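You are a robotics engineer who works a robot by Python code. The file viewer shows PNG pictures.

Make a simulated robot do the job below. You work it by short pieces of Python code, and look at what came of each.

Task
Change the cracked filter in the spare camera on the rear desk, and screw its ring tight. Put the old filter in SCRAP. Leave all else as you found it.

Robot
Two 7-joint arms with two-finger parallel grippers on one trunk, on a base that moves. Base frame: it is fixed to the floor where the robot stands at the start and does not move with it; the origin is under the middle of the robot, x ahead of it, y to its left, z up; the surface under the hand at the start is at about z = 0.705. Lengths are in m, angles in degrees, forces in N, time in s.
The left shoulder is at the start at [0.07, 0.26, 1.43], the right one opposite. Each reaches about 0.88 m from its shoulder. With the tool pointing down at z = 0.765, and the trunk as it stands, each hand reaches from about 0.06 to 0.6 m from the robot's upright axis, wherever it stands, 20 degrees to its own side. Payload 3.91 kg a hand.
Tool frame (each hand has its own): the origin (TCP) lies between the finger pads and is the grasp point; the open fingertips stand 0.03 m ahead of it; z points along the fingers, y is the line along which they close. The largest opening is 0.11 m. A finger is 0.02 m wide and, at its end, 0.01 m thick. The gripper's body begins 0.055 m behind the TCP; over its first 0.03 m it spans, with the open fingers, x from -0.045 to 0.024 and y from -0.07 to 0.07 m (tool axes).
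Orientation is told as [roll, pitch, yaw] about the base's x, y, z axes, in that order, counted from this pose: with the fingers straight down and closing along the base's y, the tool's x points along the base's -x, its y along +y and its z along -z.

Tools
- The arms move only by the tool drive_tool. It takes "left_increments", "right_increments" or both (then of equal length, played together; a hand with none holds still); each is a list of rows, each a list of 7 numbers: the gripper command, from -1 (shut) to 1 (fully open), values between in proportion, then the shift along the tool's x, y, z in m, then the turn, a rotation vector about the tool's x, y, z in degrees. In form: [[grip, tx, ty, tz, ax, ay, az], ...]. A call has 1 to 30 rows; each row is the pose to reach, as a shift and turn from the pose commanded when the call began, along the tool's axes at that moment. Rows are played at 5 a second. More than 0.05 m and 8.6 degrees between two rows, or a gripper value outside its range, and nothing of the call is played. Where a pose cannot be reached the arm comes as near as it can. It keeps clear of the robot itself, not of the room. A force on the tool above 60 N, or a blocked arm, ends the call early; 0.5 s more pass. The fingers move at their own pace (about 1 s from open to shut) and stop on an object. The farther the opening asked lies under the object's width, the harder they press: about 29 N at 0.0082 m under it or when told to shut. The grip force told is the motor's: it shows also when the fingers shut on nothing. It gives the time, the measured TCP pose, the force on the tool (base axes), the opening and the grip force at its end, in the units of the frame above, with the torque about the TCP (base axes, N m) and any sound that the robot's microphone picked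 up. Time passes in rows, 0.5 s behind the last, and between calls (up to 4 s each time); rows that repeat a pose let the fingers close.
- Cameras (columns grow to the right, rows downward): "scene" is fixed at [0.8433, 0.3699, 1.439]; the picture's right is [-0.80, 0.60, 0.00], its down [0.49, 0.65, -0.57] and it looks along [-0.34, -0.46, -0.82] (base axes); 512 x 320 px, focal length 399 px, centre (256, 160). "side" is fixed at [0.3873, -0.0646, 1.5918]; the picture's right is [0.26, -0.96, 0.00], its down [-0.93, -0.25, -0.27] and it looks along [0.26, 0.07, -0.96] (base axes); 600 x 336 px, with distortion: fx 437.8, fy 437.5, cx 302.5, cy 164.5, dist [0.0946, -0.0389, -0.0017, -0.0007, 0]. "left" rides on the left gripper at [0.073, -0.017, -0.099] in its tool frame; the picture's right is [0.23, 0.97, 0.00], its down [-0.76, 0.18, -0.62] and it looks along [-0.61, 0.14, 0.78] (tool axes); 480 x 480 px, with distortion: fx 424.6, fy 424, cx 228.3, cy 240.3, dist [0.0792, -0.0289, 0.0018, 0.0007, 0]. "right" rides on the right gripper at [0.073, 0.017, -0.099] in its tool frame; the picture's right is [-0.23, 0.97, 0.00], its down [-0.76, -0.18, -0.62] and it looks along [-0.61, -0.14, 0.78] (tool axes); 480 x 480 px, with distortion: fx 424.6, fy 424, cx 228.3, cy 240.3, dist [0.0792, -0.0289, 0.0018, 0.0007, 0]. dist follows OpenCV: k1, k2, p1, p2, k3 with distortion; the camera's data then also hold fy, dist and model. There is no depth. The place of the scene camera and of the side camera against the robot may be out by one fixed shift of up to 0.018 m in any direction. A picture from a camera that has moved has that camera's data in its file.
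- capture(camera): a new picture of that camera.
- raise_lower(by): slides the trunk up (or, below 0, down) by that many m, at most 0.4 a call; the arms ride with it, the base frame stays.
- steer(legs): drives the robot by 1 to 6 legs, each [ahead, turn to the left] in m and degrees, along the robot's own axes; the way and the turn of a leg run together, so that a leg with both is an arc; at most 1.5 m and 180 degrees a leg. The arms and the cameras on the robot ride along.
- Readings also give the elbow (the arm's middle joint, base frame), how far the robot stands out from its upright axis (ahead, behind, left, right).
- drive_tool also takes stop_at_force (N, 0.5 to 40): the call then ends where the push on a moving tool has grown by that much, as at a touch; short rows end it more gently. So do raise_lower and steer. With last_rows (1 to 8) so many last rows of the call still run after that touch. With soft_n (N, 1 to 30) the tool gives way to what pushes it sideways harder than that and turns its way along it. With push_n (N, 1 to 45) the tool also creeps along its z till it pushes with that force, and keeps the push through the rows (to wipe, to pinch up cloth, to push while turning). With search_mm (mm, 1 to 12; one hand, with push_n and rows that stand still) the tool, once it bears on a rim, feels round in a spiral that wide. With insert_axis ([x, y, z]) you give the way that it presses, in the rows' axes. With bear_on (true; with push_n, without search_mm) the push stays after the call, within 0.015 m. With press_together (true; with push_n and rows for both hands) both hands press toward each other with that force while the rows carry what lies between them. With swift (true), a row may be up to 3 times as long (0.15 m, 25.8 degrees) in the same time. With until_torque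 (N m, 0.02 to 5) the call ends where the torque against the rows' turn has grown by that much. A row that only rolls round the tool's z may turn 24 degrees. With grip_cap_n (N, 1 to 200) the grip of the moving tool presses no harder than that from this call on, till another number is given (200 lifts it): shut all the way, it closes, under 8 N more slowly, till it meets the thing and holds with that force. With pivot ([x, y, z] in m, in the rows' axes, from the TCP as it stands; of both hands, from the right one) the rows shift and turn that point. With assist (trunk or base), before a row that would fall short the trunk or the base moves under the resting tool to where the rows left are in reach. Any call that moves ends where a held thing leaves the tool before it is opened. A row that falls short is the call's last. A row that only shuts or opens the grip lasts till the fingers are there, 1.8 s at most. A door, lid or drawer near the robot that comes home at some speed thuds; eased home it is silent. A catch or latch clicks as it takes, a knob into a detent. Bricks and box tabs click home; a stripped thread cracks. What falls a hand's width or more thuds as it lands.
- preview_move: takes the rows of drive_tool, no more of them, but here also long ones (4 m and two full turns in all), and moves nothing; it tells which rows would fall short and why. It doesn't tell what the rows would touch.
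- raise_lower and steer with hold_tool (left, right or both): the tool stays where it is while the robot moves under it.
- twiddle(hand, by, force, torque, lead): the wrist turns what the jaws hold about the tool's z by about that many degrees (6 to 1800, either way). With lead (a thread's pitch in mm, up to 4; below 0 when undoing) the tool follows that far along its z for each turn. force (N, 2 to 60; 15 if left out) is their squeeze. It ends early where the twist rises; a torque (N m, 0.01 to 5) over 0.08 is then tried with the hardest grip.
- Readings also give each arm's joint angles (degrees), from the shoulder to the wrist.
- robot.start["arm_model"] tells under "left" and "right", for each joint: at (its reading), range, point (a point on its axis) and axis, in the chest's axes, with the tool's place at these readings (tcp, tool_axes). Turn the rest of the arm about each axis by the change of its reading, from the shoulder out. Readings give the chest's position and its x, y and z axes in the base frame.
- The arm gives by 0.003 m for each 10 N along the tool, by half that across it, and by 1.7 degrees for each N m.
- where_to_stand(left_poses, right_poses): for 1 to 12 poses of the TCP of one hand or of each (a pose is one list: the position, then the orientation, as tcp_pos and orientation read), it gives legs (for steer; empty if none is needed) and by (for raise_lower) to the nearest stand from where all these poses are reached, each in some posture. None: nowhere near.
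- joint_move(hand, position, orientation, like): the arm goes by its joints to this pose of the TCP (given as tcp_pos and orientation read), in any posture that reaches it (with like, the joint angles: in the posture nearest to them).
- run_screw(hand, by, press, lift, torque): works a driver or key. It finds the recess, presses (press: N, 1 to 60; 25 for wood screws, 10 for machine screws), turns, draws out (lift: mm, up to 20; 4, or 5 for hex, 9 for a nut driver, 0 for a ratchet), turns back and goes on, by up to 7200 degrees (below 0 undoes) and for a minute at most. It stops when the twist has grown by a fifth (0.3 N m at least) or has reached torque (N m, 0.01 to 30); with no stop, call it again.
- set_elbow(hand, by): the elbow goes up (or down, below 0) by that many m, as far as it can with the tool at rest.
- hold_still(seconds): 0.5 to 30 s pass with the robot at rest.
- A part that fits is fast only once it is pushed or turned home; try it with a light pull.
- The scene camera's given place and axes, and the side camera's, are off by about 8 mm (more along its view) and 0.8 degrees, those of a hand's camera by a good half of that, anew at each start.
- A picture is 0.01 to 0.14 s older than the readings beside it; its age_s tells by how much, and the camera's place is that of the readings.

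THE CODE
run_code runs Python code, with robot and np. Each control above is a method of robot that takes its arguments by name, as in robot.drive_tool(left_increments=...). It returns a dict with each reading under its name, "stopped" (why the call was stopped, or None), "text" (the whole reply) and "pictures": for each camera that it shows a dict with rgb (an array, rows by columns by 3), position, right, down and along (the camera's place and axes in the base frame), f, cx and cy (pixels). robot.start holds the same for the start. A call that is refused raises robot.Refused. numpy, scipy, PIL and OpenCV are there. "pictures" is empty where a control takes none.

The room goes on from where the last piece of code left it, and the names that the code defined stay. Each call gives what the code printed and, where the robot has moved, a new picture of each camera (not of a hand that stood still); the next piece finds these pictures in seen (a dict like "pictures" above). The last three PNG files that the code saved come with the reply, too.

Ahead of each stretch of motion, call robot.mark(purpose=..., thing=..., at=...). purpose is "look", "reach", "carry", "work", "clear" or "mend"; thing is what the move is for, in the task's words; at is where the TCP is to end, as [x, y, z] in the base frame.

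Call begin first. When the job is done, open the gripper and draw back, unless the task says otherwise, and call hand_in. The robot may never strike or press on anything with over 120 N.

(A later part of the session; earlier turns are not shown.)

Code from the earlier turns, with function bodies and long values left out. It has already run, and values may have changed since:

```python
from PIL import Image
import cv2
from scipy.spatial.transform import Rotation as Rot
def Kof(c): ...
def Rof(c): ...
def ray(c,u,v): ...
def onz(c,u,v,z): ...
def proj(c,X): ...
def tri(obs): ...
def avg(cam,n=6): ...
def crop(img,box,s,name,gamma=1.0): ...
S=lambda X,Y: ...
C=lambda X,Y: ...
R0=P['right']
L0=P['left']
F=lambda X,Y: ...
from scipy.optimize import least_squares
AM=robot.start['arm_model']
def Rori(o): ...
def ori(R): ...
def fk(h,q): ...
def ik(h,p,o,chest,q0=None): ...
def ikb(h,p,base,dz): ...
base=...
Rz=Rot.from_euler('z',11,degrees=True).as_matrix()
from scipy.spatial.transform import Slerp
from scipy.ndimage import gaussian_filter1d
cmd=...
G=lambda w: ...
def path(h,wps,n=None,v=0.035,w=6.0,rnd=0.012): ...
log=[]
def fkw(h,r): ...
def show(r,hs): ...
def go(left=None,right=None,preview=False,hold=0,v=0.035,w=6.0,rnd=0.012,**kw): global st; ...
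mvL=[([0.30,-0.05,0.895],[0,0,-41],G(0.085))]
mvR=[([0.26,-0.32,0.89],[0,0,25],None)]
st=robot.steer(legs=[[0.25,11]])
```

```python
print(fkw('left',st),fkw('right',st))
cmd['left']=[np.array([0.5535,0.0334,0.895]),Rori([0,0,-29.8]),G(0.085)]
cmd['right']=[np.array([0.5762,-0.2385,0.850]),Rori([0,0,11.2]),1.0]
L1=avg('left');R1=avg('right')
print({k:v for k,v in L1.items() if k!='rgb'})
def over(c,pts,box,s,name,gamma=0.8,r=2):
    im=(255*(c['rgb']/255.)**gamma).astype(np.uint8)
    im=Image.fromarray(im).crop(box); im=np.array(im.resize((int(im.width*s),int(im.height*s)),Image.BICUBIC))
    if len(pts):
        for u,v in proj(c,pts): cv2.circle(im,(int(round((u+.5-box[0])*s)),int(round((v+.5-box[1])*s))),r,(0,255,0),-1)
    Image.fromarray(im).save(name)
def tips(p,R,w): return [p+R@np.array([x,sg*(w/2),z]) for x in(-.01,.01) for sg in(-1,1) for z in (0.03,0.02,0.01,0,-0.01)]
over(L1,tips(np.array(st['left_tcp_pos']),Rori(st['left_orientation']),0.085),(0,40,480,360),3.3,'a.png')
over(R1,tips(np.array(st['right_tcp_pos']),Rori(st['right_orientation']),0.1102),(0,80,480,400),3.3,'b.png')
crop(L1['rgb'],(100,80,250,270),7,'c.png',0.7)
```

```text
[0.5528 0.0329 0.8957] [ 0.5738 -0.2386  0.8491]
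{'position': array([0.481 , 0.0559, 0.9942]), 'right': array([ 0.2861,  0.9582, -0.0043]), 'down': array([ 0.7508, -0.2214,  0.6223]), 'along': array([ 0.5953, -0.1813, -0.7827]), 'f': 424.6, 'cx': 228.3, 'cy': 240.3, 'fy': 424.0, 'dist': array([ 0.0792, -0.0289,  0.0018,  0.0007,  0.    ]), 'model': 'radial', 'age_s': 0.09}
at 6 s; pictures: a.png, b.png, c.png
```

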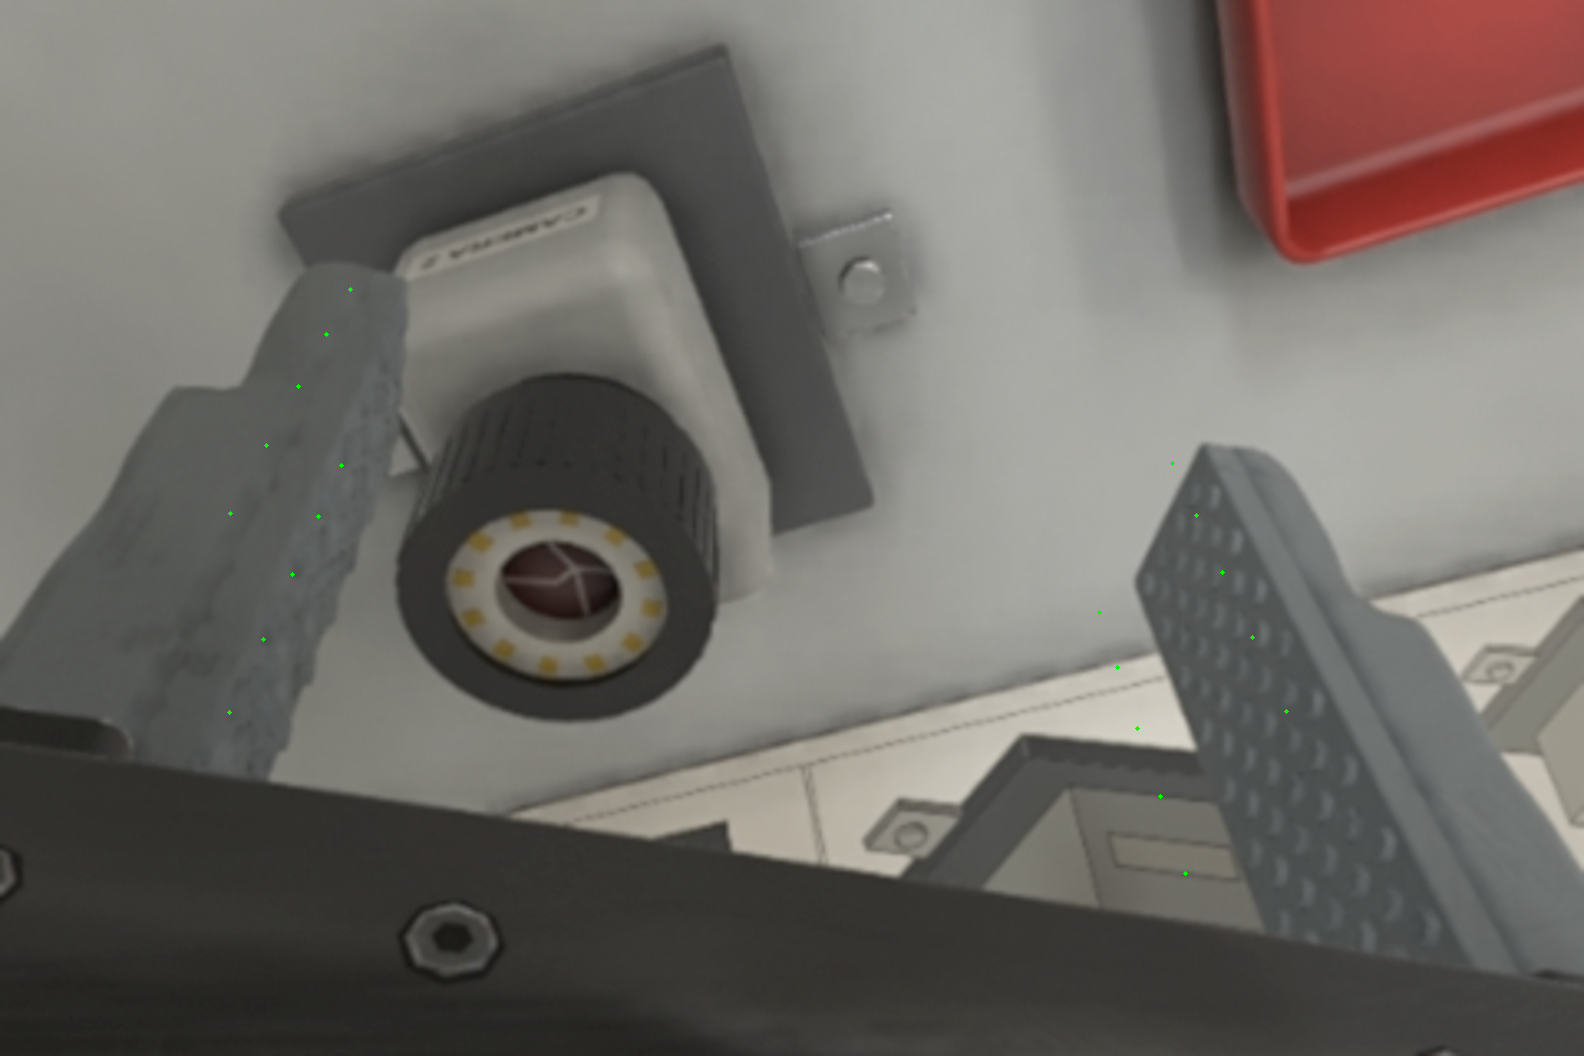

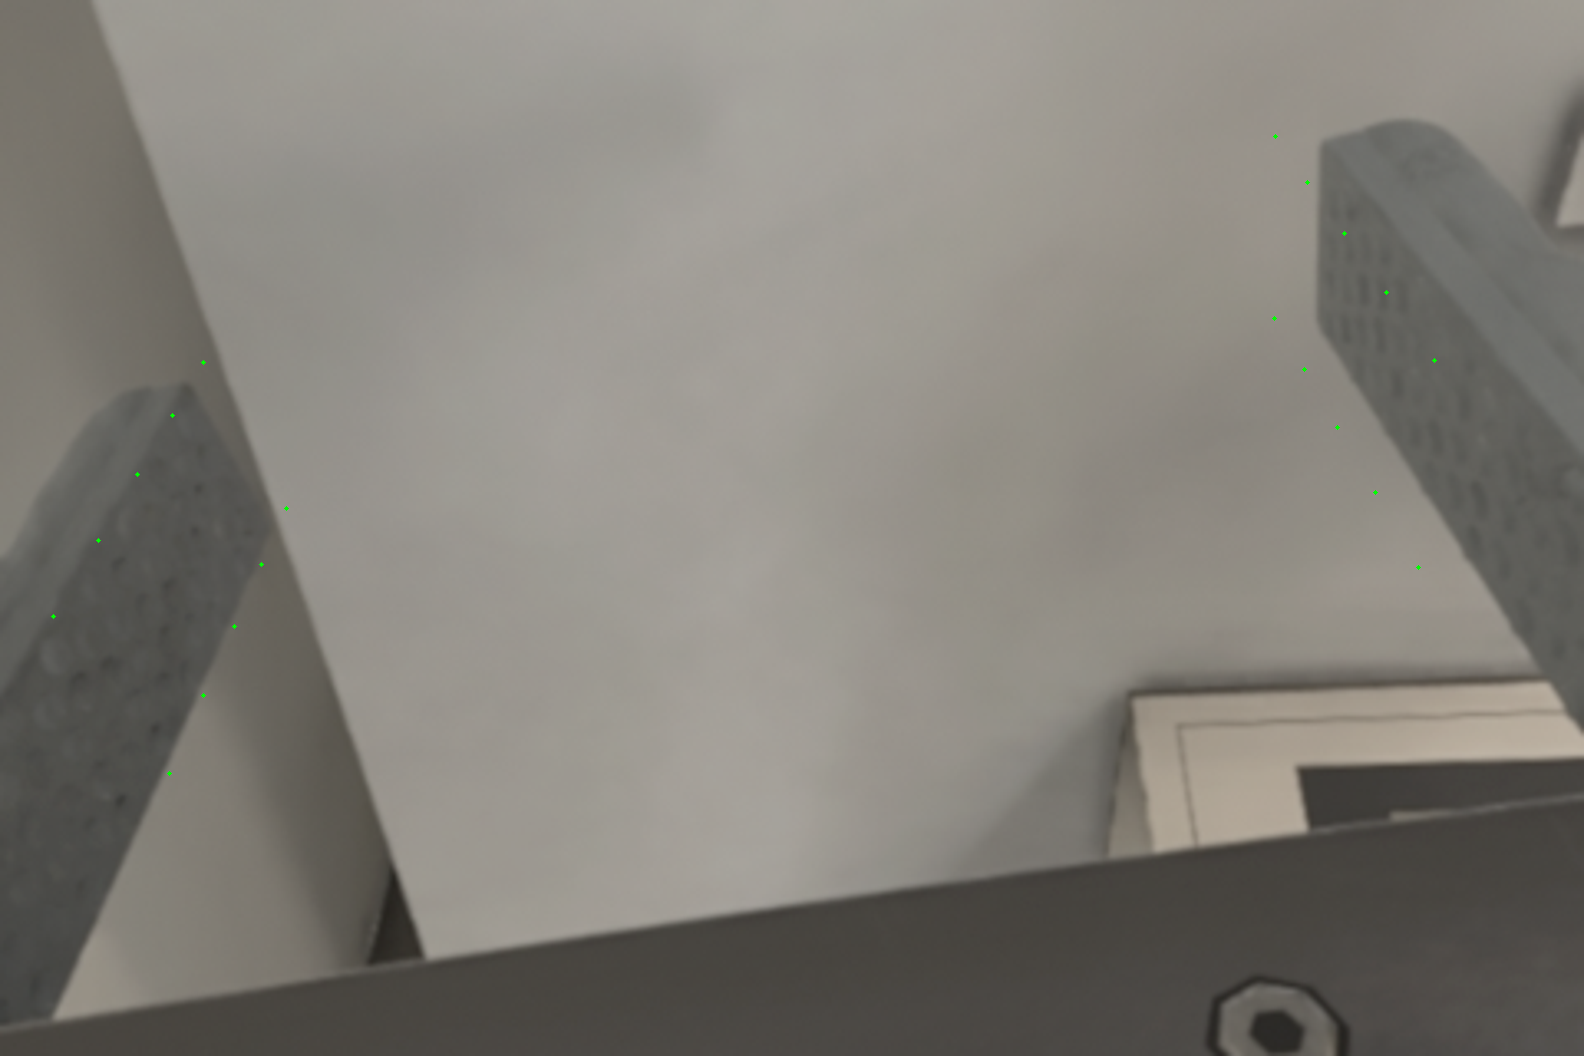

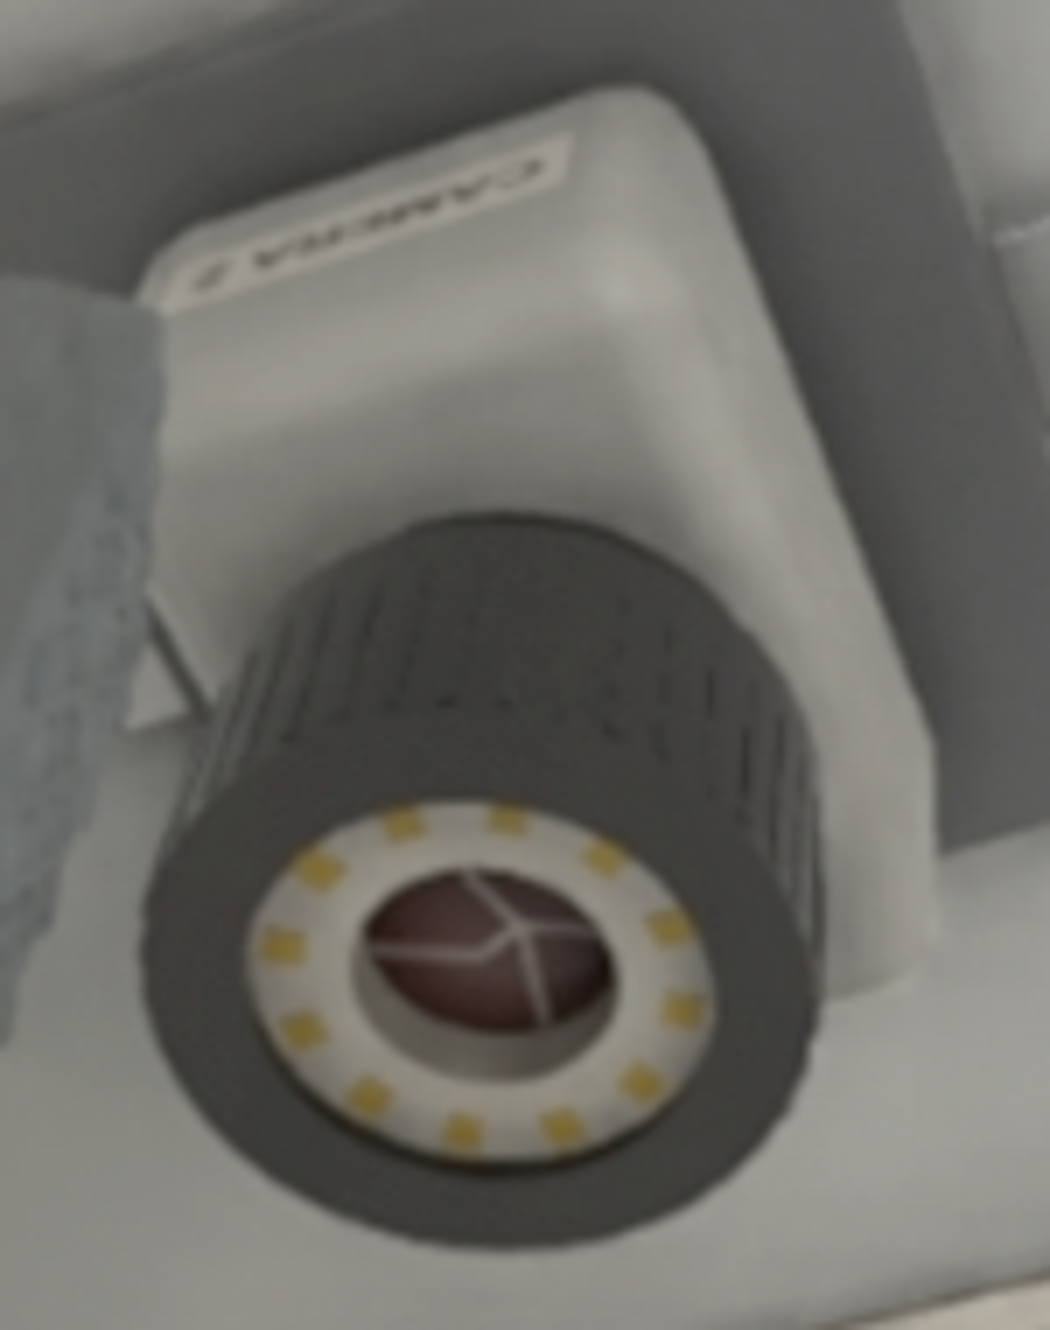

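```python
def nominal(c,p,o):
    R=Rori(o);return R.T@(c['position']-np.array(p)),Rof(c)@R
nom={'left':nominal(L0,robot.start['left_tcp_pos'],robot.start['left_orientation']),'right':nominal(R1,st['right_tcp_pos'],st['right_orientation'])}
print(nom, nominal(L1,st['left_tcp_pos'],st['left_orientation']),nominal(R0,robot.start['right_tcp_pos'],robot.start['right_orientation']))
def toolcam(h,x):
    c={k:L0[k] for k in('f','fy','cx','cy','dist')};t,R=nom[h];R=Rot.from_rotvec(x[3:6]).as_matrix()@Rot.from_matrix(R).as_matrix()
    c.update(position=t+x[:3],right=R[0],down=R[1],along=R[2]);return c
A=lambda X,Y,y0:(X/3.3-.5,y0+Y/3.3-.5)
obsF={'left':[([.01,-.0425,.03],A(408,278,40)),([.01,.0425,.03],A(1203,443,40)),([-.01,.0425,.03],A(1134,580,40)),([.01,-.055,.03],(85,115.5)),([-.01,-.055,.03],(84,168)),([.01,.055,.03],(397,179.5)),([-.01,.055,.03],(373.5,221))],
 'right':[([.01,-.0551,.03],A(187,381,80)),([-.01,-.0551,.03],A(275,525,80)),([.01,.0551,.03],A(1321,142,80)),([-.01,.0551,.03],A(1317,325,80))]}
cal={}
for h in obsF:
    def f(x):
        c=toolcam(h,x);return np.r_[(proj(c,[o[0] for o in obsF[h]])-[o[1] for o in obsF[h]]).ravel()/0.8,x[:3]/0.004,x[3:]/np.radians(0.35)]
    s=least_squares(f,np.zeros(6),x_scale=0.003);cal[h]=s.x;print(h,s.x[:3],np.degrees(s.x[3:]),s.fun.round(1))
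def wcam(h,rgb,p=None,R=None):
    if p is None:p,R=cmd[h][:2]
    c=toolcam(h,cal[h]);c['position']=p+R@c['position']
    for k in('right','down','along'):c[k]=R@c[k]
    c['rgb']=rgb;c['tp']=np.array(p);c['tR']=np.array(R);return c
cL1=wcam('left',L1['rgb']);cR1=wcam('right',R1['rgb'])
cL0=wcam('left',L0['rgb'],np.array([0.4633,0.176,0.895]),Rori([0,0,0]));cR0=wcam('right',R0['rgb'],np.array([0.4683,-0.1812,0.943]),Rori([0,0,0]))
print('plate near-right',tri([(cL1,*A(278,215,40)),(cR0,382,119)]))
print('sheet corner',tri([(cR0,307,293),(cR1,*A(1130,697,80))]))
print('plate',[onz(cL1,*A(X,Y,40),0.713) for X,Y in [(278,215),(728,55),(874,502)]],onz(cR0,382,119,.713),onz(cR0,387,227,.713))
def circfit(c,uv,z):
    X=np.array([onz(c,u,v,z) for u,v in uv])[:,:2]
    s=np.linalg.lstsq(np.c_[2*X,np.ones(len(X))],(X**2).sum(1),rcond=None)[0];r=np.sqrt(s[2]+s[:2]@s[:2])
    return s[:2],round(2*r,4),round(np.std(np.linalg.norm(X-s[:2],axis=1)),5)
uv=[(100+X/7-.5,80+Y/7-.5) for X,Y in [(140,950),(160,1050),(240,1155),(370,1228),(510,1251),(650,1225),(770,1135),(820,1010)]]
for z in(.79,.795,.8,.805,.81):print(z,circfit(cL1,uv,z))
uvb=[(100+X/7-.5,80+Y/7-.5) for X,Y in [(260,630),(330,565),(420,522),(510,510),(610,530),(700,578),(770,650),(812,740)]]
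for z in(.76,.765,.77,.775):print(z,circfit(cL1,uvb,z))
```

```text
{'left': (array([ 0.0739, -0.0168, -0.1   ]), array([[ 0.2262,  0.9741, -0.0007],
       [-0.7623,  0.1766, -0.6227],
       [-0.6064,  0.1414,  0.7825]])), 'right': (array([ 0.074 ,  0.0198, -0.0982]), array([[-0.2259,  0.9742,  0.0012],
       [-0.762 , -0.1759, -0.6232],
       [-0.6069, -0.1416,  0.782 ]]))} (array([ 0.074 , -0.0176, -0.099 ]), array([[ 0.2279,  0.9737, -0.0008],
       [-0.7615,  0.1777, -0.6232],
       [-0.6067,  0.1426,  0.782 ]])) (array([ 0.0737,  0.0177, -0.0985]), array([[-0.2274,  0.9738,  0.0018],
       [-0.7629, -0.177 , -0.6219],
       [-0.6052, -0.1427,  0.7832]]))
left [ 0.0006 -0.0051 -0.0043] [ 0.3271  0.2497 -0.4493] [ 0.9 -0.4  0.3 -1.8 -0.8  1.9 -0.6 -0.6  0.4  0.5  0.2 -1.  -0.6  1.7
  0.2 -1.3 -1.1  0.9  0.7 -1.3]
right [-0.002  -0.0019  0.0074] [ 0.1724 -0.0208 -0.1122] [ 0.3 -1.4  0.3  1.3 -0.1 -1.3 -0.5  1.5 -0.5 -0.5  1.8  0.5 -0.1 -0.3]
plate near-right (array([ 0.5569, -0.0767,  0.7096]), [np.float64(0.00046107947458994236), np.float64(0.0004610794745898555)])
sheet corner (array([ 0.7394, -0.156 ,  0.71  ]), [np.float64(9.023965238036644e-05), np.float64(9.023965238017777e-05)])
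plate [array([ 0.5556, -0.075 ,  0.713 ]), array([0.5529, 0.0233, 0.713 ]), array([0.6595, 0.0257, 0.713 ])] [ 0.5558 -0.0777  0.713 ] [ 0.6648 -0.0736  0.713 ]
0.79 (array([ 0.6145, -0.0288]), np.float64(0.0586), np.float64(0.0001))
0.795 (array([ 0.6112, -0.0268]), np.float64(0.0572), np.float64(0.0001))
0.8 (array([ 0.608 , -0.0249]), np.float64(0.0558), np.float64(9e-05))
0.805 (array([ 0.6047, -0.023 ]), np.float64(0.0544), np.float64(9e-05))
0.81 (array([ 0.6014, -0.0211]), np.float64(0.053), np.float64(9e-05))
0.76 (array([ 0.6111, -0.0265]), np.float64(0.0547), np.float64(0.00018))
0.765 (array([ 0.6083, -0.0249]), np.float64(0.0535), np.float64(0.00017))
0.77 (array([ 0.6056, -0.0233]), np.float64(0.0524), np.float64(0.00017))
0.775 (array([ 0.6028, -0.0217]), np.float64(0.0512), np.float64(0.00017))
at 6 s; pictures: none, as the robot has not moved
```

```python
robot.mark(purpose='reach',thing="spare camera's ring",at=[0.6078,-0.0248,0.806])
go(left=[([0.6078,-0.0248,0.845],[0,0,-45],G(0.08))])
cL2=wcam('left',avg('left',3)['rgb'])
def circ(x,y,z,d,n=36): return [[x+d/2*np.cos(a),y+d/2*np.sin(a),z] for a in np.linspace(0,2*np.pi,n,endpoint=False)]
over(cL2,circ(.608,-.0249,.8,.0558)+tips(cmd['left'][0],cmd['left'][1],st['left_width']),(60,0,400,260),4,'a.png',0.7)
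```

```text
t 7.2 stopped None {'left hand out of reach, approached as far as the arm can': "row 2 (row 2: the arm would meet the robot's body; short by 0.019 m and 3.0 degrees)", "left joints allow a turn about the tool's z of": [0.0, -140.0]} chest [0.249, 0.0258, 1.43]
left pos [0.5589, 0.0251, 0.8899] cmd [ 0.6078 -0.0248  0.845 ] fk [0.5604 0.0269 0.8905] ori [-0.2, -0.1, -31.6] F [0.3, -0.3, 1.4] T [-0.01, 0.0, -0.01] w 0.085 gf 0.0 q [4.2, -7.5, -50.0, 90.9, -8.6, -99.4, 16.2]
at 7 s; pictures: scene, left, side, a.png
```

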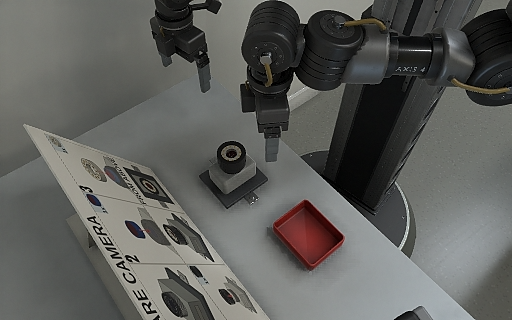

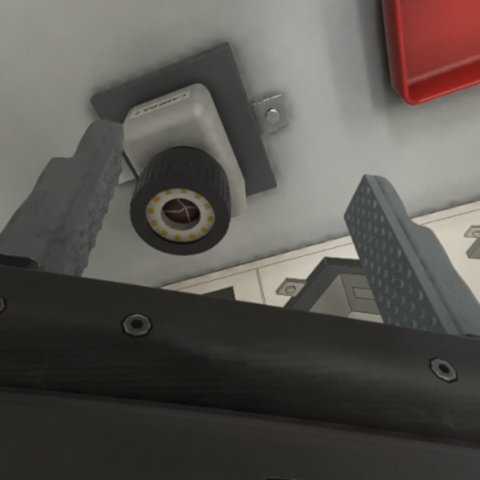

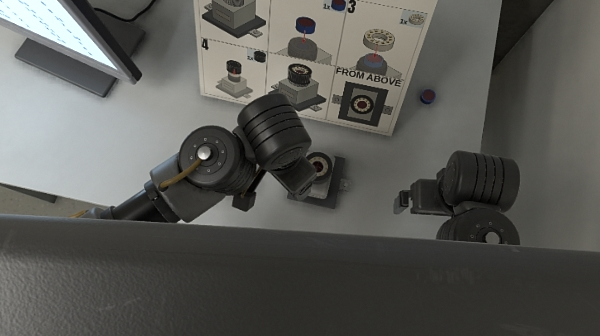

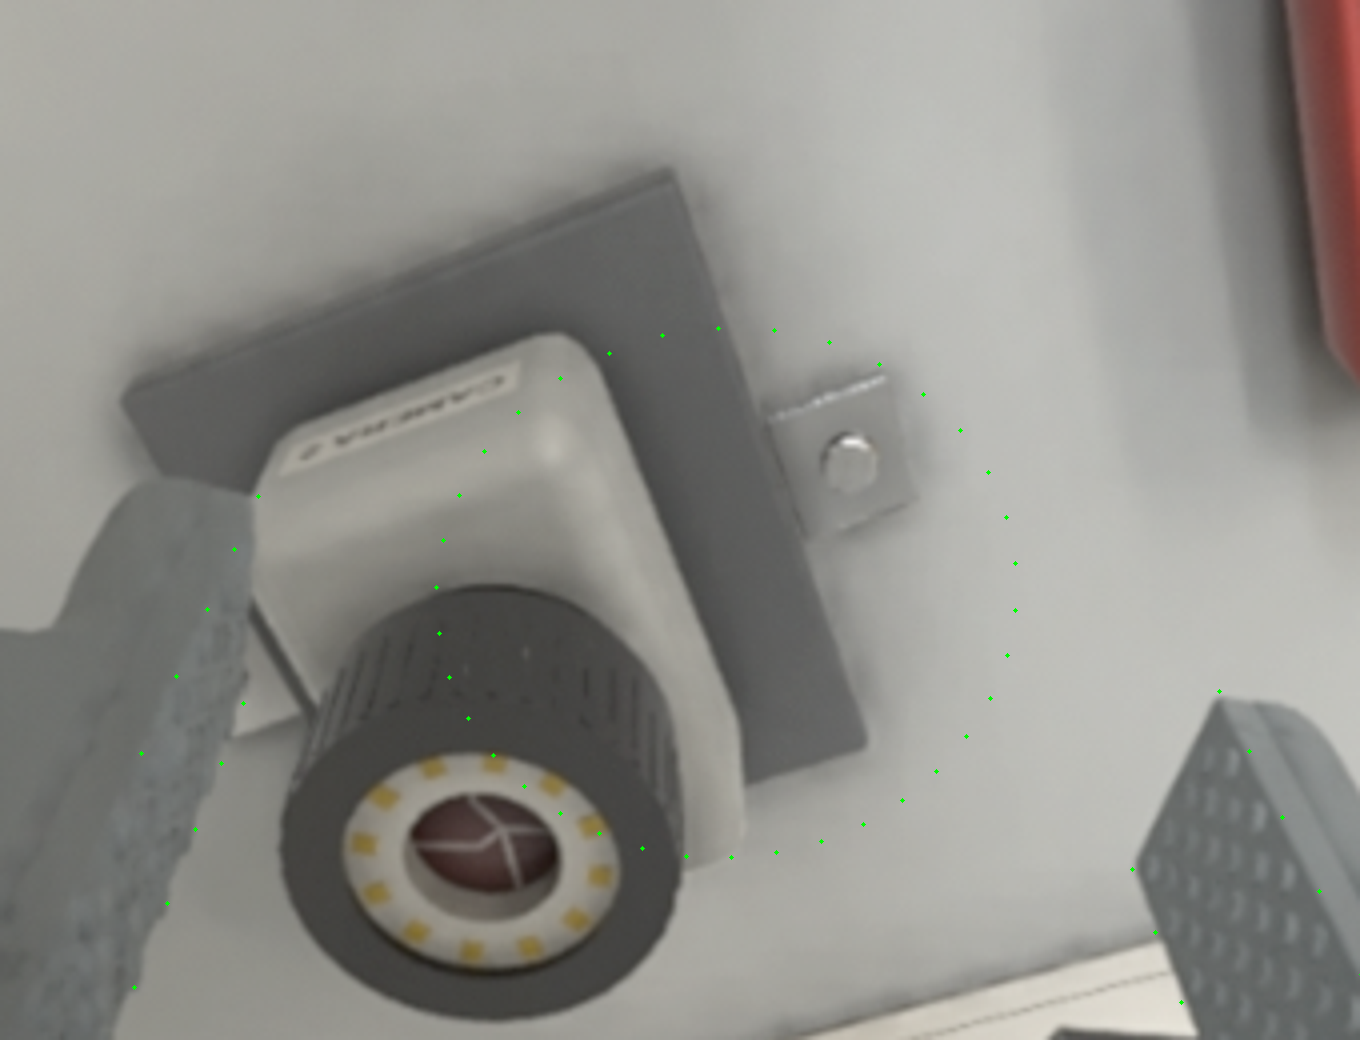

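```python
cmd['left']=[np.array([0.5535,0.0334,0.895]),Rori([0,0,-29.8]),G(0.085)]
rows,_=path('left',[([0.6078,-0.0248,0.845],[0,0,-45],G(0.08))])
def applyrow(c,row): return [c[0]+c[1]@np.array(row[1:4]),c[1]@Rot.from_rotvec(row[4:],degrees=True).as_matrix(),row[0]]
cmd['left']=applyrow(cmd['left'],rows[0]);print(cmd['left'][0],ori(cmd['left'][1]))
for yaw in (-70,-45,-30,-15,0,20):
    print(yaw);go(left=[([0.6078,-0.0248,0.845],[0,0,yaw],G(0.08)),([0.6078,-0.0248,0.806],None,None)],preview=True)
print(robot.where_to_stand(left_poses=[[0.6078,-0.0248,0.806,0,0,-30],[0.6078,-0.0248,0.86,0,0,-30]]))
for p in [[0.6078,-0.0248,0.806,0,0,45],[0.567,0.155,0.745,0,0,60],[0.846,-0.21,0.737,0,-8,90]]:
    print(p,robot.where_to_stand(right_poses=[p])['text'])
```

```text
[0.558  0.0285 0.8908] [  0.       0.     -31.0667]
-70
left hand would fall short: row 2, 3, 4, 5, 6, 7, 8, 9, 10, 11 (row 2: the arm would meet the robot's body; short by 0.01 m and 5.0 degrees; the last pose is in reach with the trunk moved by -0.1 m; with assist the robot looks for a place from which the rows are in reach)
-45
left hand would fall short: row 2, 3, 4, 5, 6 (row 2: the arm would meet the robot's body; short by 0.023 m and 4.0 degrees; the last pose is in reach with the trunk moved by -0.1 m; with assist the robot looks for a place from which the rows are in reach)
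-30
left hand would fall short: row 2, 3, 4, 5, 6 (row 2: the arm would meet the robot's body; short by 0.023 m and 0.0 degrees; the last pose is in reach with the trunk moved by -0.1 m; with assist the robot looks for a place from which the rows are in reach)
-15
left hand would fall short: row 2, 3, 4, 5, 6 (row 2: the arm would meet the robot's body; short by 0.023 m and 4.0 degrees; the last pose is in reach with the trunk moved by -0.1 m; with assist the robot looks for a place from which the rows are in reach)
0
left hand would fall short: row 2, 3, 4, 5, 6, 7, 8, 9 (row 2: the arm would meet the robot's body; short by 0.008 m and 3.0 degrees; the last pose is in reach with the trunk moved by -0.1 m; with assist the robot looks for a place from which the rows are in reach)
20
left hand would fall short: row 3, 4, 5, 6, 7, 8, 9, 10, 11, 12, 13 (row 3: the arm would meet the robot's body; short by 0.009 m and 5.0 degrees; the last pose is in reach with the trunk moved by -0.25 m; with assist the robot looks for a place from which the rows are in reach)
{'stopped': None, 'text': 'legs: []\nby: -0.3', 'legs': [], 'by': -0.3, 'pictures': {}}
[0.6078, -0.0248, 0.806, 0, 0, 45] legs: [[0.0, -90.0], [-0.075, 0.0], [0.0, 90.0]]
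by: 0.0
[0.567, 0.155, 0.745, 0, 0, 60] legs: []
by: -0.3
[0.846, -0.21, 0.737, 0, -8, 90] legs: []
by: -0.3
at 7 s; pictures: scene, side
```

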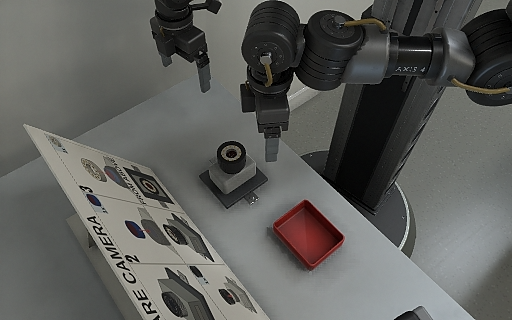

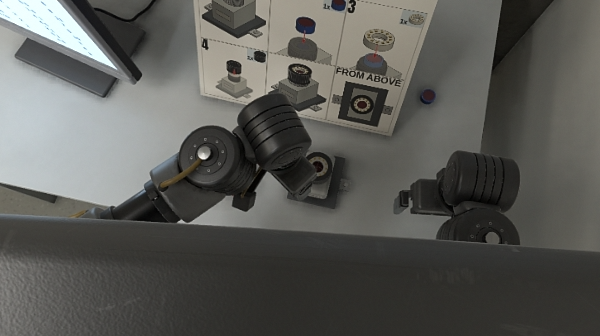

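```python
BASE=(0.2494,0.0250,11.1)
def manifold(h,p,dz,base=BASE,j2min=-6):
    x,y,th=base;Rz=Rot.from_euler('z',-th,degrees=True).as_matrix()
    pp=Rz@(np.array(p[:3])-[x,y,1.43-dz]);Rt=Rz@Rori(p[3:])
    m=AM[h];lo,hi=np.array(m['range']).T;lo=lo+3;hi=hi-3
    out=[];q=np.array([10,0,-30,80,-10,-90,0.])
    for j2 in list(range(-14,20,2))+list(range(20,80,5)):
        def f(z):
            qq=np.r_[z[0],j2,z[1:]];xx,R,_=fk(h,qq)
            return np.r_[(xx-pp)*1000,Rot.from_matrix(R@Rt.T).as_rotvec()*300]
        s=least_squares(f,np.delete(q,1),max_nfev=25)
        if np.linalg.norm(s.fun)<1:
            q=np.r_[s.x[0],j2,s.x[1:]]
            if (q>=lo).all() and (q<=hi).all(): out.append(q.round(0))
    return out
T=[('left',[0.608,-0.025,0.806,0,0,-30]),('left',[0.608,-0.025,0.86,0,0,-30]),('right',[0.608,-0.025,0.81,0,0,45]),('right',[0.608,-0.025,0.85,0,0,45]),('right',[0.567,0.155,0.745,0,0,60]),('right',[0.567,0.155,0.80,0,0,60]),('right',[0.846,-0.21,0.737,0,-8,90])]
for dz in (0.05,0.1,0.14):
    print('dz',dz)
    for h,p in T:
        o=manifold(h,p,dz);print('  ',h,p,(o[0],o[-1],len(o)) if o else None)
```

```text
dz 0.05
   left [0.608, -0.025, 0.806, 0, 0, -30] None
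   left [0.608, -0.025, 0.86, 0, 0, -30] None
   right [0.608, -0.025, 0.81, 0, 0, 45] (array([  -2.,  -10.,    0.,   94.,  -76., -100.,   42.]), array([  0.,   6., -43.,  99.,  43., -97., -33.]), 9)
   right [0.608, -0.025, 0.85, 0, 0, 45] (array([  -6.,  -14.,    1.,  105.,  -57., -107.,   20.]), array([  14.,   14.,  -66.,  103.,   72., -109.,  -39.]), 15)
   right [0.567, 0.155, 0.745, 0, 0, 60] (array([  7., -14., -49.,  64.,  21., -79., -19.]), array([ 10., -10., -50.,  65.,  -9., -80.,  11.]), 3)
   right [0.567, 0.155, 0.8, 0, 0, 60] (array([  8., -14., -57.,  73.,  48., -89., -39.]), array([  8., -10., -52.,  78.,  12., -91.,  -8.]), 3)
   right [0.846, -0.21, 0.737, 0, -8, 90] (array([  31.,   -2.,   30.,   41.,   25.,  -68., -128.]), array([ 47.,  20., -65.,  21., -54., -11.,  -4.]), 12)
dz 0.1
   left [0.608, -0.025, 0.806, 0, 0, -30] None
   left [0.608, -0.025, 0.86, 0, 0, -30] None
   right [0.608, -0.025, 0.81, 0, 0, 45] (array([  -6.,  -14.,   -1.,  107.,  -52., -108.,   16.]), array([  11.,   14.,  -61.,  107.,   60., -109.,  -32.]), 15)
   right [0.608, -0.025, 0.85, 0, 0, 45] None
   right [0.567, 0.155, 0.745, 0, 0, 60] (array([  8., -14., -56.,  73.,  45., -88., -37.]), array([  8., -10., -52.,  77.,   9., -90.,  -6.]), 3)
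   right [0.567, 0.155, 0.8, 0, 0, 60] (array([   7.,  -14.,  -36.,   85.,  -42., -101.,   30.]), array([   7.,  -10.,  -48.,   87.,   -6., -100.,    6.]), 3)
   right [0.846, -0.21, 0.737, 0, -8, 90] (array([  35.,   -6.,   33.,   49.,   54.,  -72., -157.]), array([ 47.,  30., -65.,  46., -61., -17.,  11.]), 16)
dz 0.14
   left [0.608, -0.025, 0.806, 0, 0, -30] None
   left [0.608, -0.025, 0.86, 0, 0, -30] None
   right [0.608, -0.025, 0.81, 0, 0, 45] None
   right [0.608, -0.025, 0.85, 0, 0, 45] None
   right [0.567, 0.155, 0.745, 0, 0, 60] (array([  9., -14., -35.,  80., -53., -98.,  40.]), array([  7., -10., -47.,  85., -11., -97.,   9.]), 3)
   right [0.567, 0.155, 0.8, 0, 0, 60] (array([   5.,  -14.,  -40.,   93.,  -24., -108.,   16.]), array([  12.,   -8.,  -60.,   93.,   23., -108.,  -11.]), 4)
   right [0.846, -0.21, 0.737, 0, -8, 90] (array([  33.,   -4.,   21.,   56.,   66.,  -83., -161.]), array([ 51.,  35., -71.,  57., -64., -16.,  22.]), 16)
at 7 s; pictures: none, as the robot has not moved
```

```python
parkL=([0.45,0.36,0.87],[0,0,0],None)
go(left=[parkL],right=[([0.6078,-0.0248,0.85],[0,0,40],G(0.08))],preview=True)
def rel(h,p,o,g=0.):
    p0,R0_=cmd[h][:2];R=np.array(o) if np.shape(o)==(3,3) else Rori(o)
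    return [g,*map(float,R0_.T@(np.array(p)-p0)),*map(float,Rot.from_matrix(R0_.T@R).as_rotvec(degrees=True))]
def pv(seq,left=None):
    a={'right_increments':[rel('right',s[:3],s[3:]) for s in seq]}
    if left:a['left_increments']=[rel('left',left[0],left[1])]*len(seq)
    print(robot.preview_move(**a)['text'])
up=[0.6078,-0.0248,0.85]
pv([up+[0,0,40],[0.6078,-0.0248,0.806,0,0,40],[0.6078,-0.0248,0.806,0,0,-60],[0.6078,-0.0248,0.806,0,0,40],[0.6078,-0.0248,0.806,0,0,150],[0.6078,-0.0248,0.806,0,0,40],[0.6078,-0.0248,0.87,0,0,40],[0.58,-0.16,0.85,0,0,40],[0.58,-0.16,0.745,0,0,40]],parkL)
for tl in (0,-10,-20,-30):
    print('tray',tl);pv([up+[0,0,60],[0.567,0.15,0.83,0,tl,90],[0.567,0.15,0.745,0,tl,90]],parkL)
print('filter');pv([up+[0,0,60],[0.7,-0.25,0.83,0,-8,90],[0.846,-0.25,0.79,0,-8,90],[0.846,-0.21,0.737,0,-8,90]],parkL)
```

```text
every row is in reach
every row is in reach
tray 0
right hand would fall short: row 2, 3 (row 2: the arm would meet the robot's body; short by 0.014 m and 2.0 degrees; the last pose is in reach with the trunk moved by -0.1 m; with assist the robot looks for a place from which the rows are in reach)
tray -10
every row is in reach
tray -20
every row is in reach
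tray -30
every row is in reach
filter
right hand would fall short: row 4 (row 4: the arm is stretched; short by 0.006 m and 0.0 degrees; the last pose is in reach with the trunk moved by -0.1 m; with assist the robot looks for a place from which the rows are in reach)
at 7 s; pictures: scene, side
```

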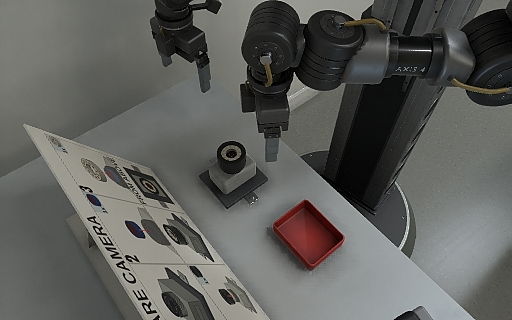

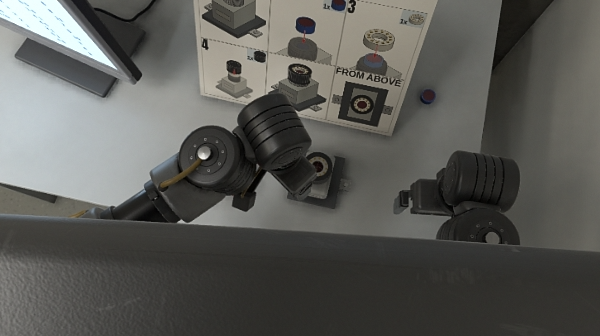

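```python
def go(left=None,right=None,preview=False,hold=0,v=0.035,w=6.0,rnd=0.012,grip=None,**kw):
    global st
    W={h:x for h,x in (('left',left),('right',right)) if x}
    n=max(len(path(h,x,v=v,w=w,rnd=rnd)[0]) for h,x in W.items())
    out={h:path(h,x,n=n,v=v,w=w,rnd=rnd) for h,x in W.items()}
    args={h+'_increments':o[0]+[o[0][-1]]*hold+([[grip]+o[0][-1][1:]] if grip is not None else []) for h,o in out.items()}
    t=robot.preview_move(**args)['text']
    if preview: print(t);return
    if 'every row is in reach' not in t: raise RuntimeError(t)
    st=robot.drive_tool(**args,**kw)
    for h,o in out.items():
        cmd[h]=list(o[1])
        if grip is not None: cmd[h][2]=grip
        if st['stopped']: cmd[h][0]=(np.array(st[h+'_tcp_pos'])+fkw(h,st))/2
    log.append((st,{h:[np.copy(a) for a in cmd[h]] for h in cmd}))
    show(st,W);return st
robot.mark(purpose='reach',thing="spare camera's ring",at=[0.6078,-0.0248,0.806])
go(left=[parkL],right=[([0.6078,-0.0248,0.848],[0,0,11.2],G(0.08))])
cR2=wcam('right',avg('right',3)['rgb'])
over(cR2,circ(.608,-.0249,.8,.0558)+tips(cmd['right'][0],cmd['right'][1],st['right_width']),(60,0,420,260),4,'a.png',0.7)
```

```text
t 10.4 stopped None {"left joints allow a turn about the tool's z of": [90.0, -230.0], "right joints allow a turn about the tool's z of": [200.0, -260.0]} chest [0.2488, 0.0243, 1.4297]
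left pos [0.4556, 0.3591, 0.8692] cmd [0.45 0.36 0.87] fk [0.4548 0.3586 0.8678] ori [-0.2, -0.1, -0.9] F [0.1, -1.2, -0.1] T [0.04, 0.01, 0.01] w 0.085 gf 0.1 q [-21.7, -2.9, 7.1, 115.9, 2.2, -94.0, -21.9]
right pos [0.607, -0.0242, 0.8479] cmd [ 0.6078 -0.0248  0.848 ] fk [ 0.6066 -0.024   0.8475] ori [0.3, -0.1, 11.0] F [-0.6, 0.3, -0.3] T [0.0, -0.02, 0.0] w 0.08 gf 0.0 q [-5.0, 1.4, -24.2, 98.5, -10.2, -93.3, 34.5]
at 10 s; pictures: scene, right, left, side, a.png
```

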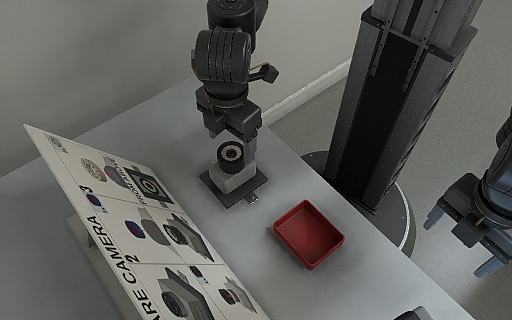

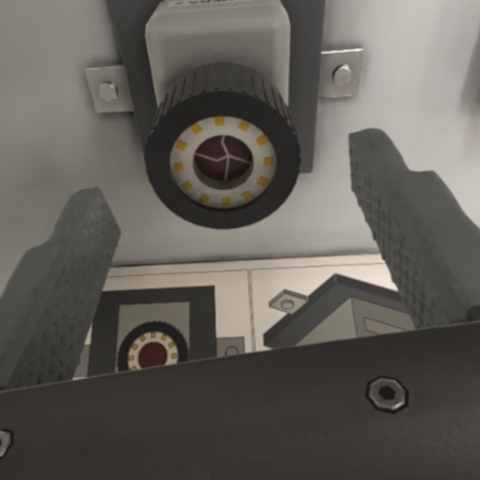

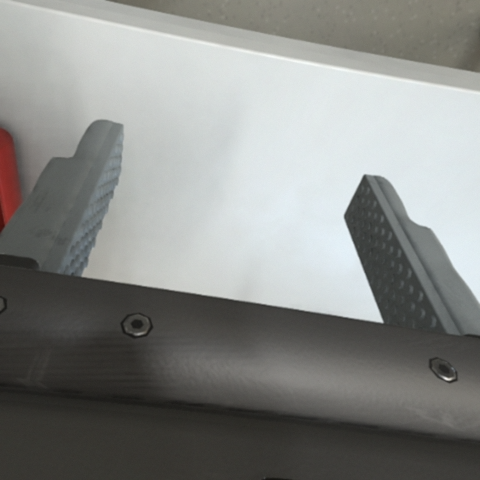

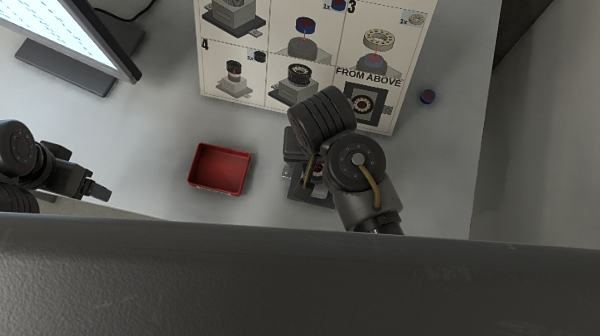

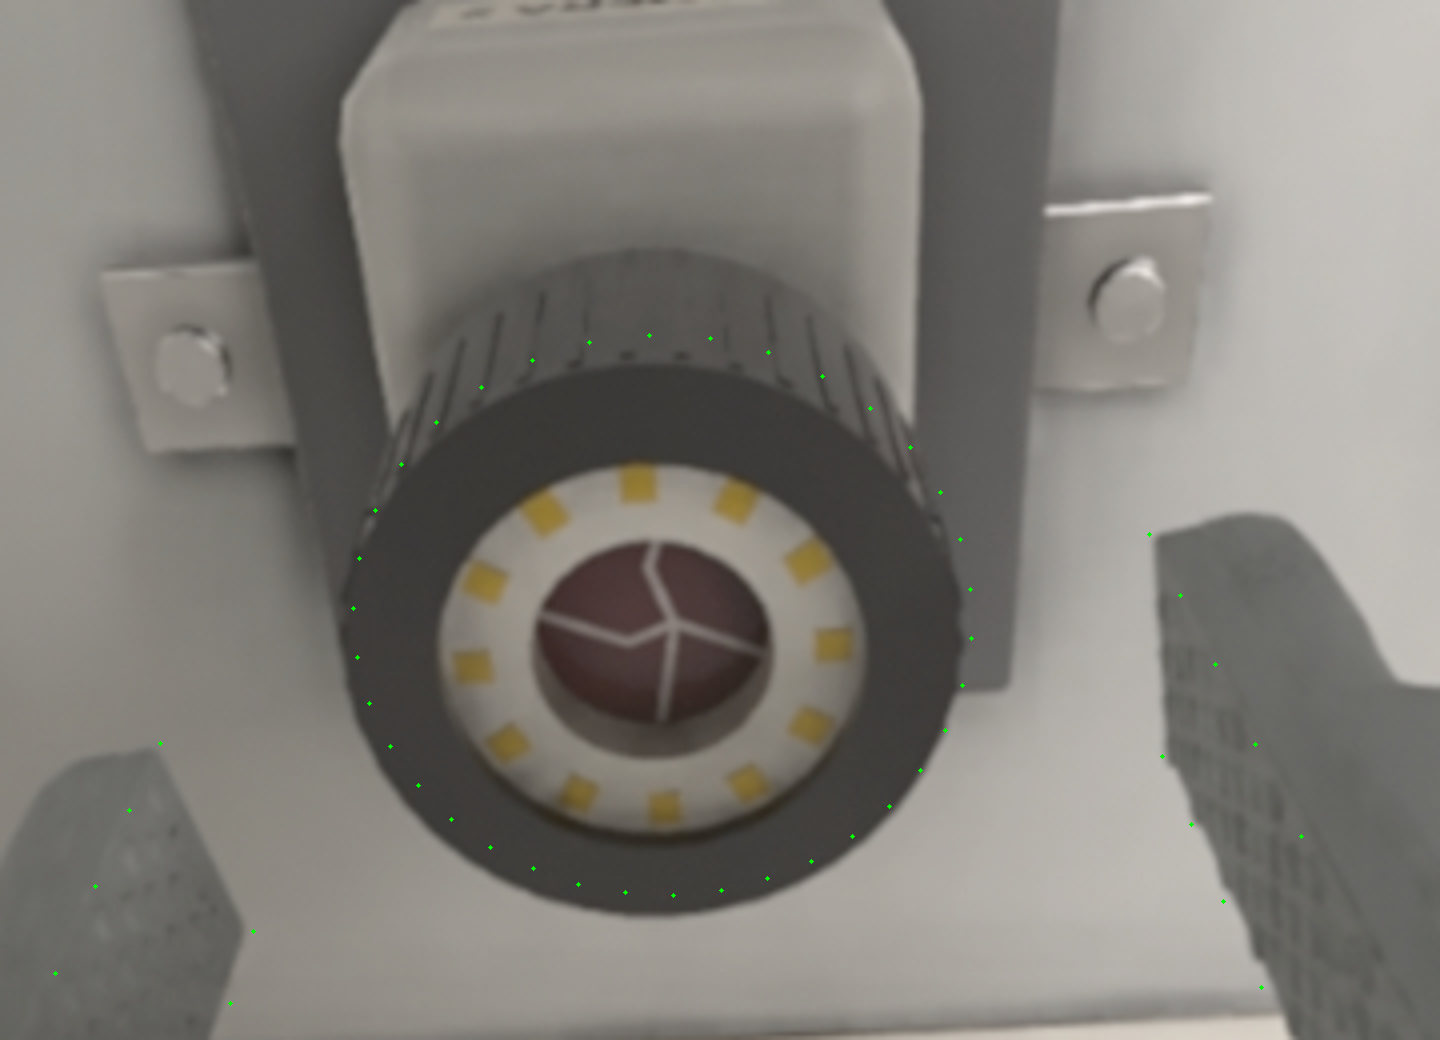

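```python
go(right=[([0.6088,-0.025,0.808],[0,0,-70],None)],w=8.0,)
cR3=wcam('right',avg('right',3)['rgb'])
def leds(c):
    hsv=cv2.cvtColor(cv2.GaussianBlur(c['rgb'],(3,3),0),cv2.COLOR_RGB2HSV)
    m=((hsv[...,0]>15)&(hsv[...,0]<32)&(hsv[...,1]>95)&(hsv[...,2]>60)).astype(np.uint8)
    n,l,s,ce=cv2.connectedComponentsWithStats(m)
    return [(ce[i].round(1),int(s[i,4])) for i in range(1,n) if s[i,4]>12]
print(leds(cR2));print(leds(cR3));print(leds(cL1))
over(cR3,circ(.6088,-.025,.8,.0558)+tips(cmd['right'][0],cmd['right'][1],st['right_width']),(40,80,420,380),4,'a.png',0.7)
```

```text
t 13.5 stopped None {"right joints allow a turn about the tool's z of": [80.0, -360.0]} chest [0.2488, 0.0242, 1.4297]
right pos [0.6072, -0.0259, 0.8083] cmd [ 0.6088 -0.025   0.808 ] fk [ 0.6065 -0.0261  0.8077] ori [-0.1, 0.1, -70.1] F [0.8, 0.2, 0.6] T [0.0, -0.01, -0.01] w 0.08 gf 0.0 q [-4.1, 0.0, -31.3, 89.6, 27.5, -85.6, 84.9]
[(array([219.2, 120.4]), 92), (array([243.7, 124.8]), 91), (array([195.6, 127.8]), 98), (array([261.8, 139.9]), 95), (array([180.6, 145.3]), 90), (array([268., 161.]), 75), (array([177.7, 166.4]), 74), (array([262.2, 181.1]), 75), (array([186.7, 185.7]), 73), (array([246.8, 195.8]), 74), (array([204.3, 198.3]), 67), (array([225.8, 202. ]), 71), (array([152.8, 334.4]), 23), (array([163.4, 336.8]), 20), (array([142.1, 338. ]), 20), (array([171. , 344.2]), 21), (array([134. , 346.1]), 23), (array([173.9, 355.2]), 21), (array([130.6, 357.7]), 26), (array([133.2, 368.3]), 18)]
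[(array([234.1, 173.7]), 126), (array([203.4, 178. ]), 128), (array([263.4, 182.6]), 140), (array([179.7, 194.4]), 140), (array([281.7, 202.5]), 134), (array([171.2, 217.9]), 122), (array([284.4, 226.4]), 119), (array([178.5, 240.8]), 112), (array([272.3, 247.8]), 109), (array([197.4, 257.6]), 104), (array([250. , 261.5]), 103), (array([223.2, 264.6]), 98)]
[(array([157.3, 197.3]), 21), (array([171.9, 196.6]), 17), (array([145.1, 203.7]), 31), (array([186.1, 202.1]), 21), (array([195.4, 212. ]), 25), (array([139.8, 215. ]), 29), (array([197.2, 224. ]), 23), (array([142.5, 227. ]), 26), (array([191.4, 234.4]), 27), (array([152.3, 236.6]), 27), (array([165.7, 241.7]), 28), (array([180.1, 240.9]), 28)]
at 14 s; pictures: scene, right, side, a.png
```

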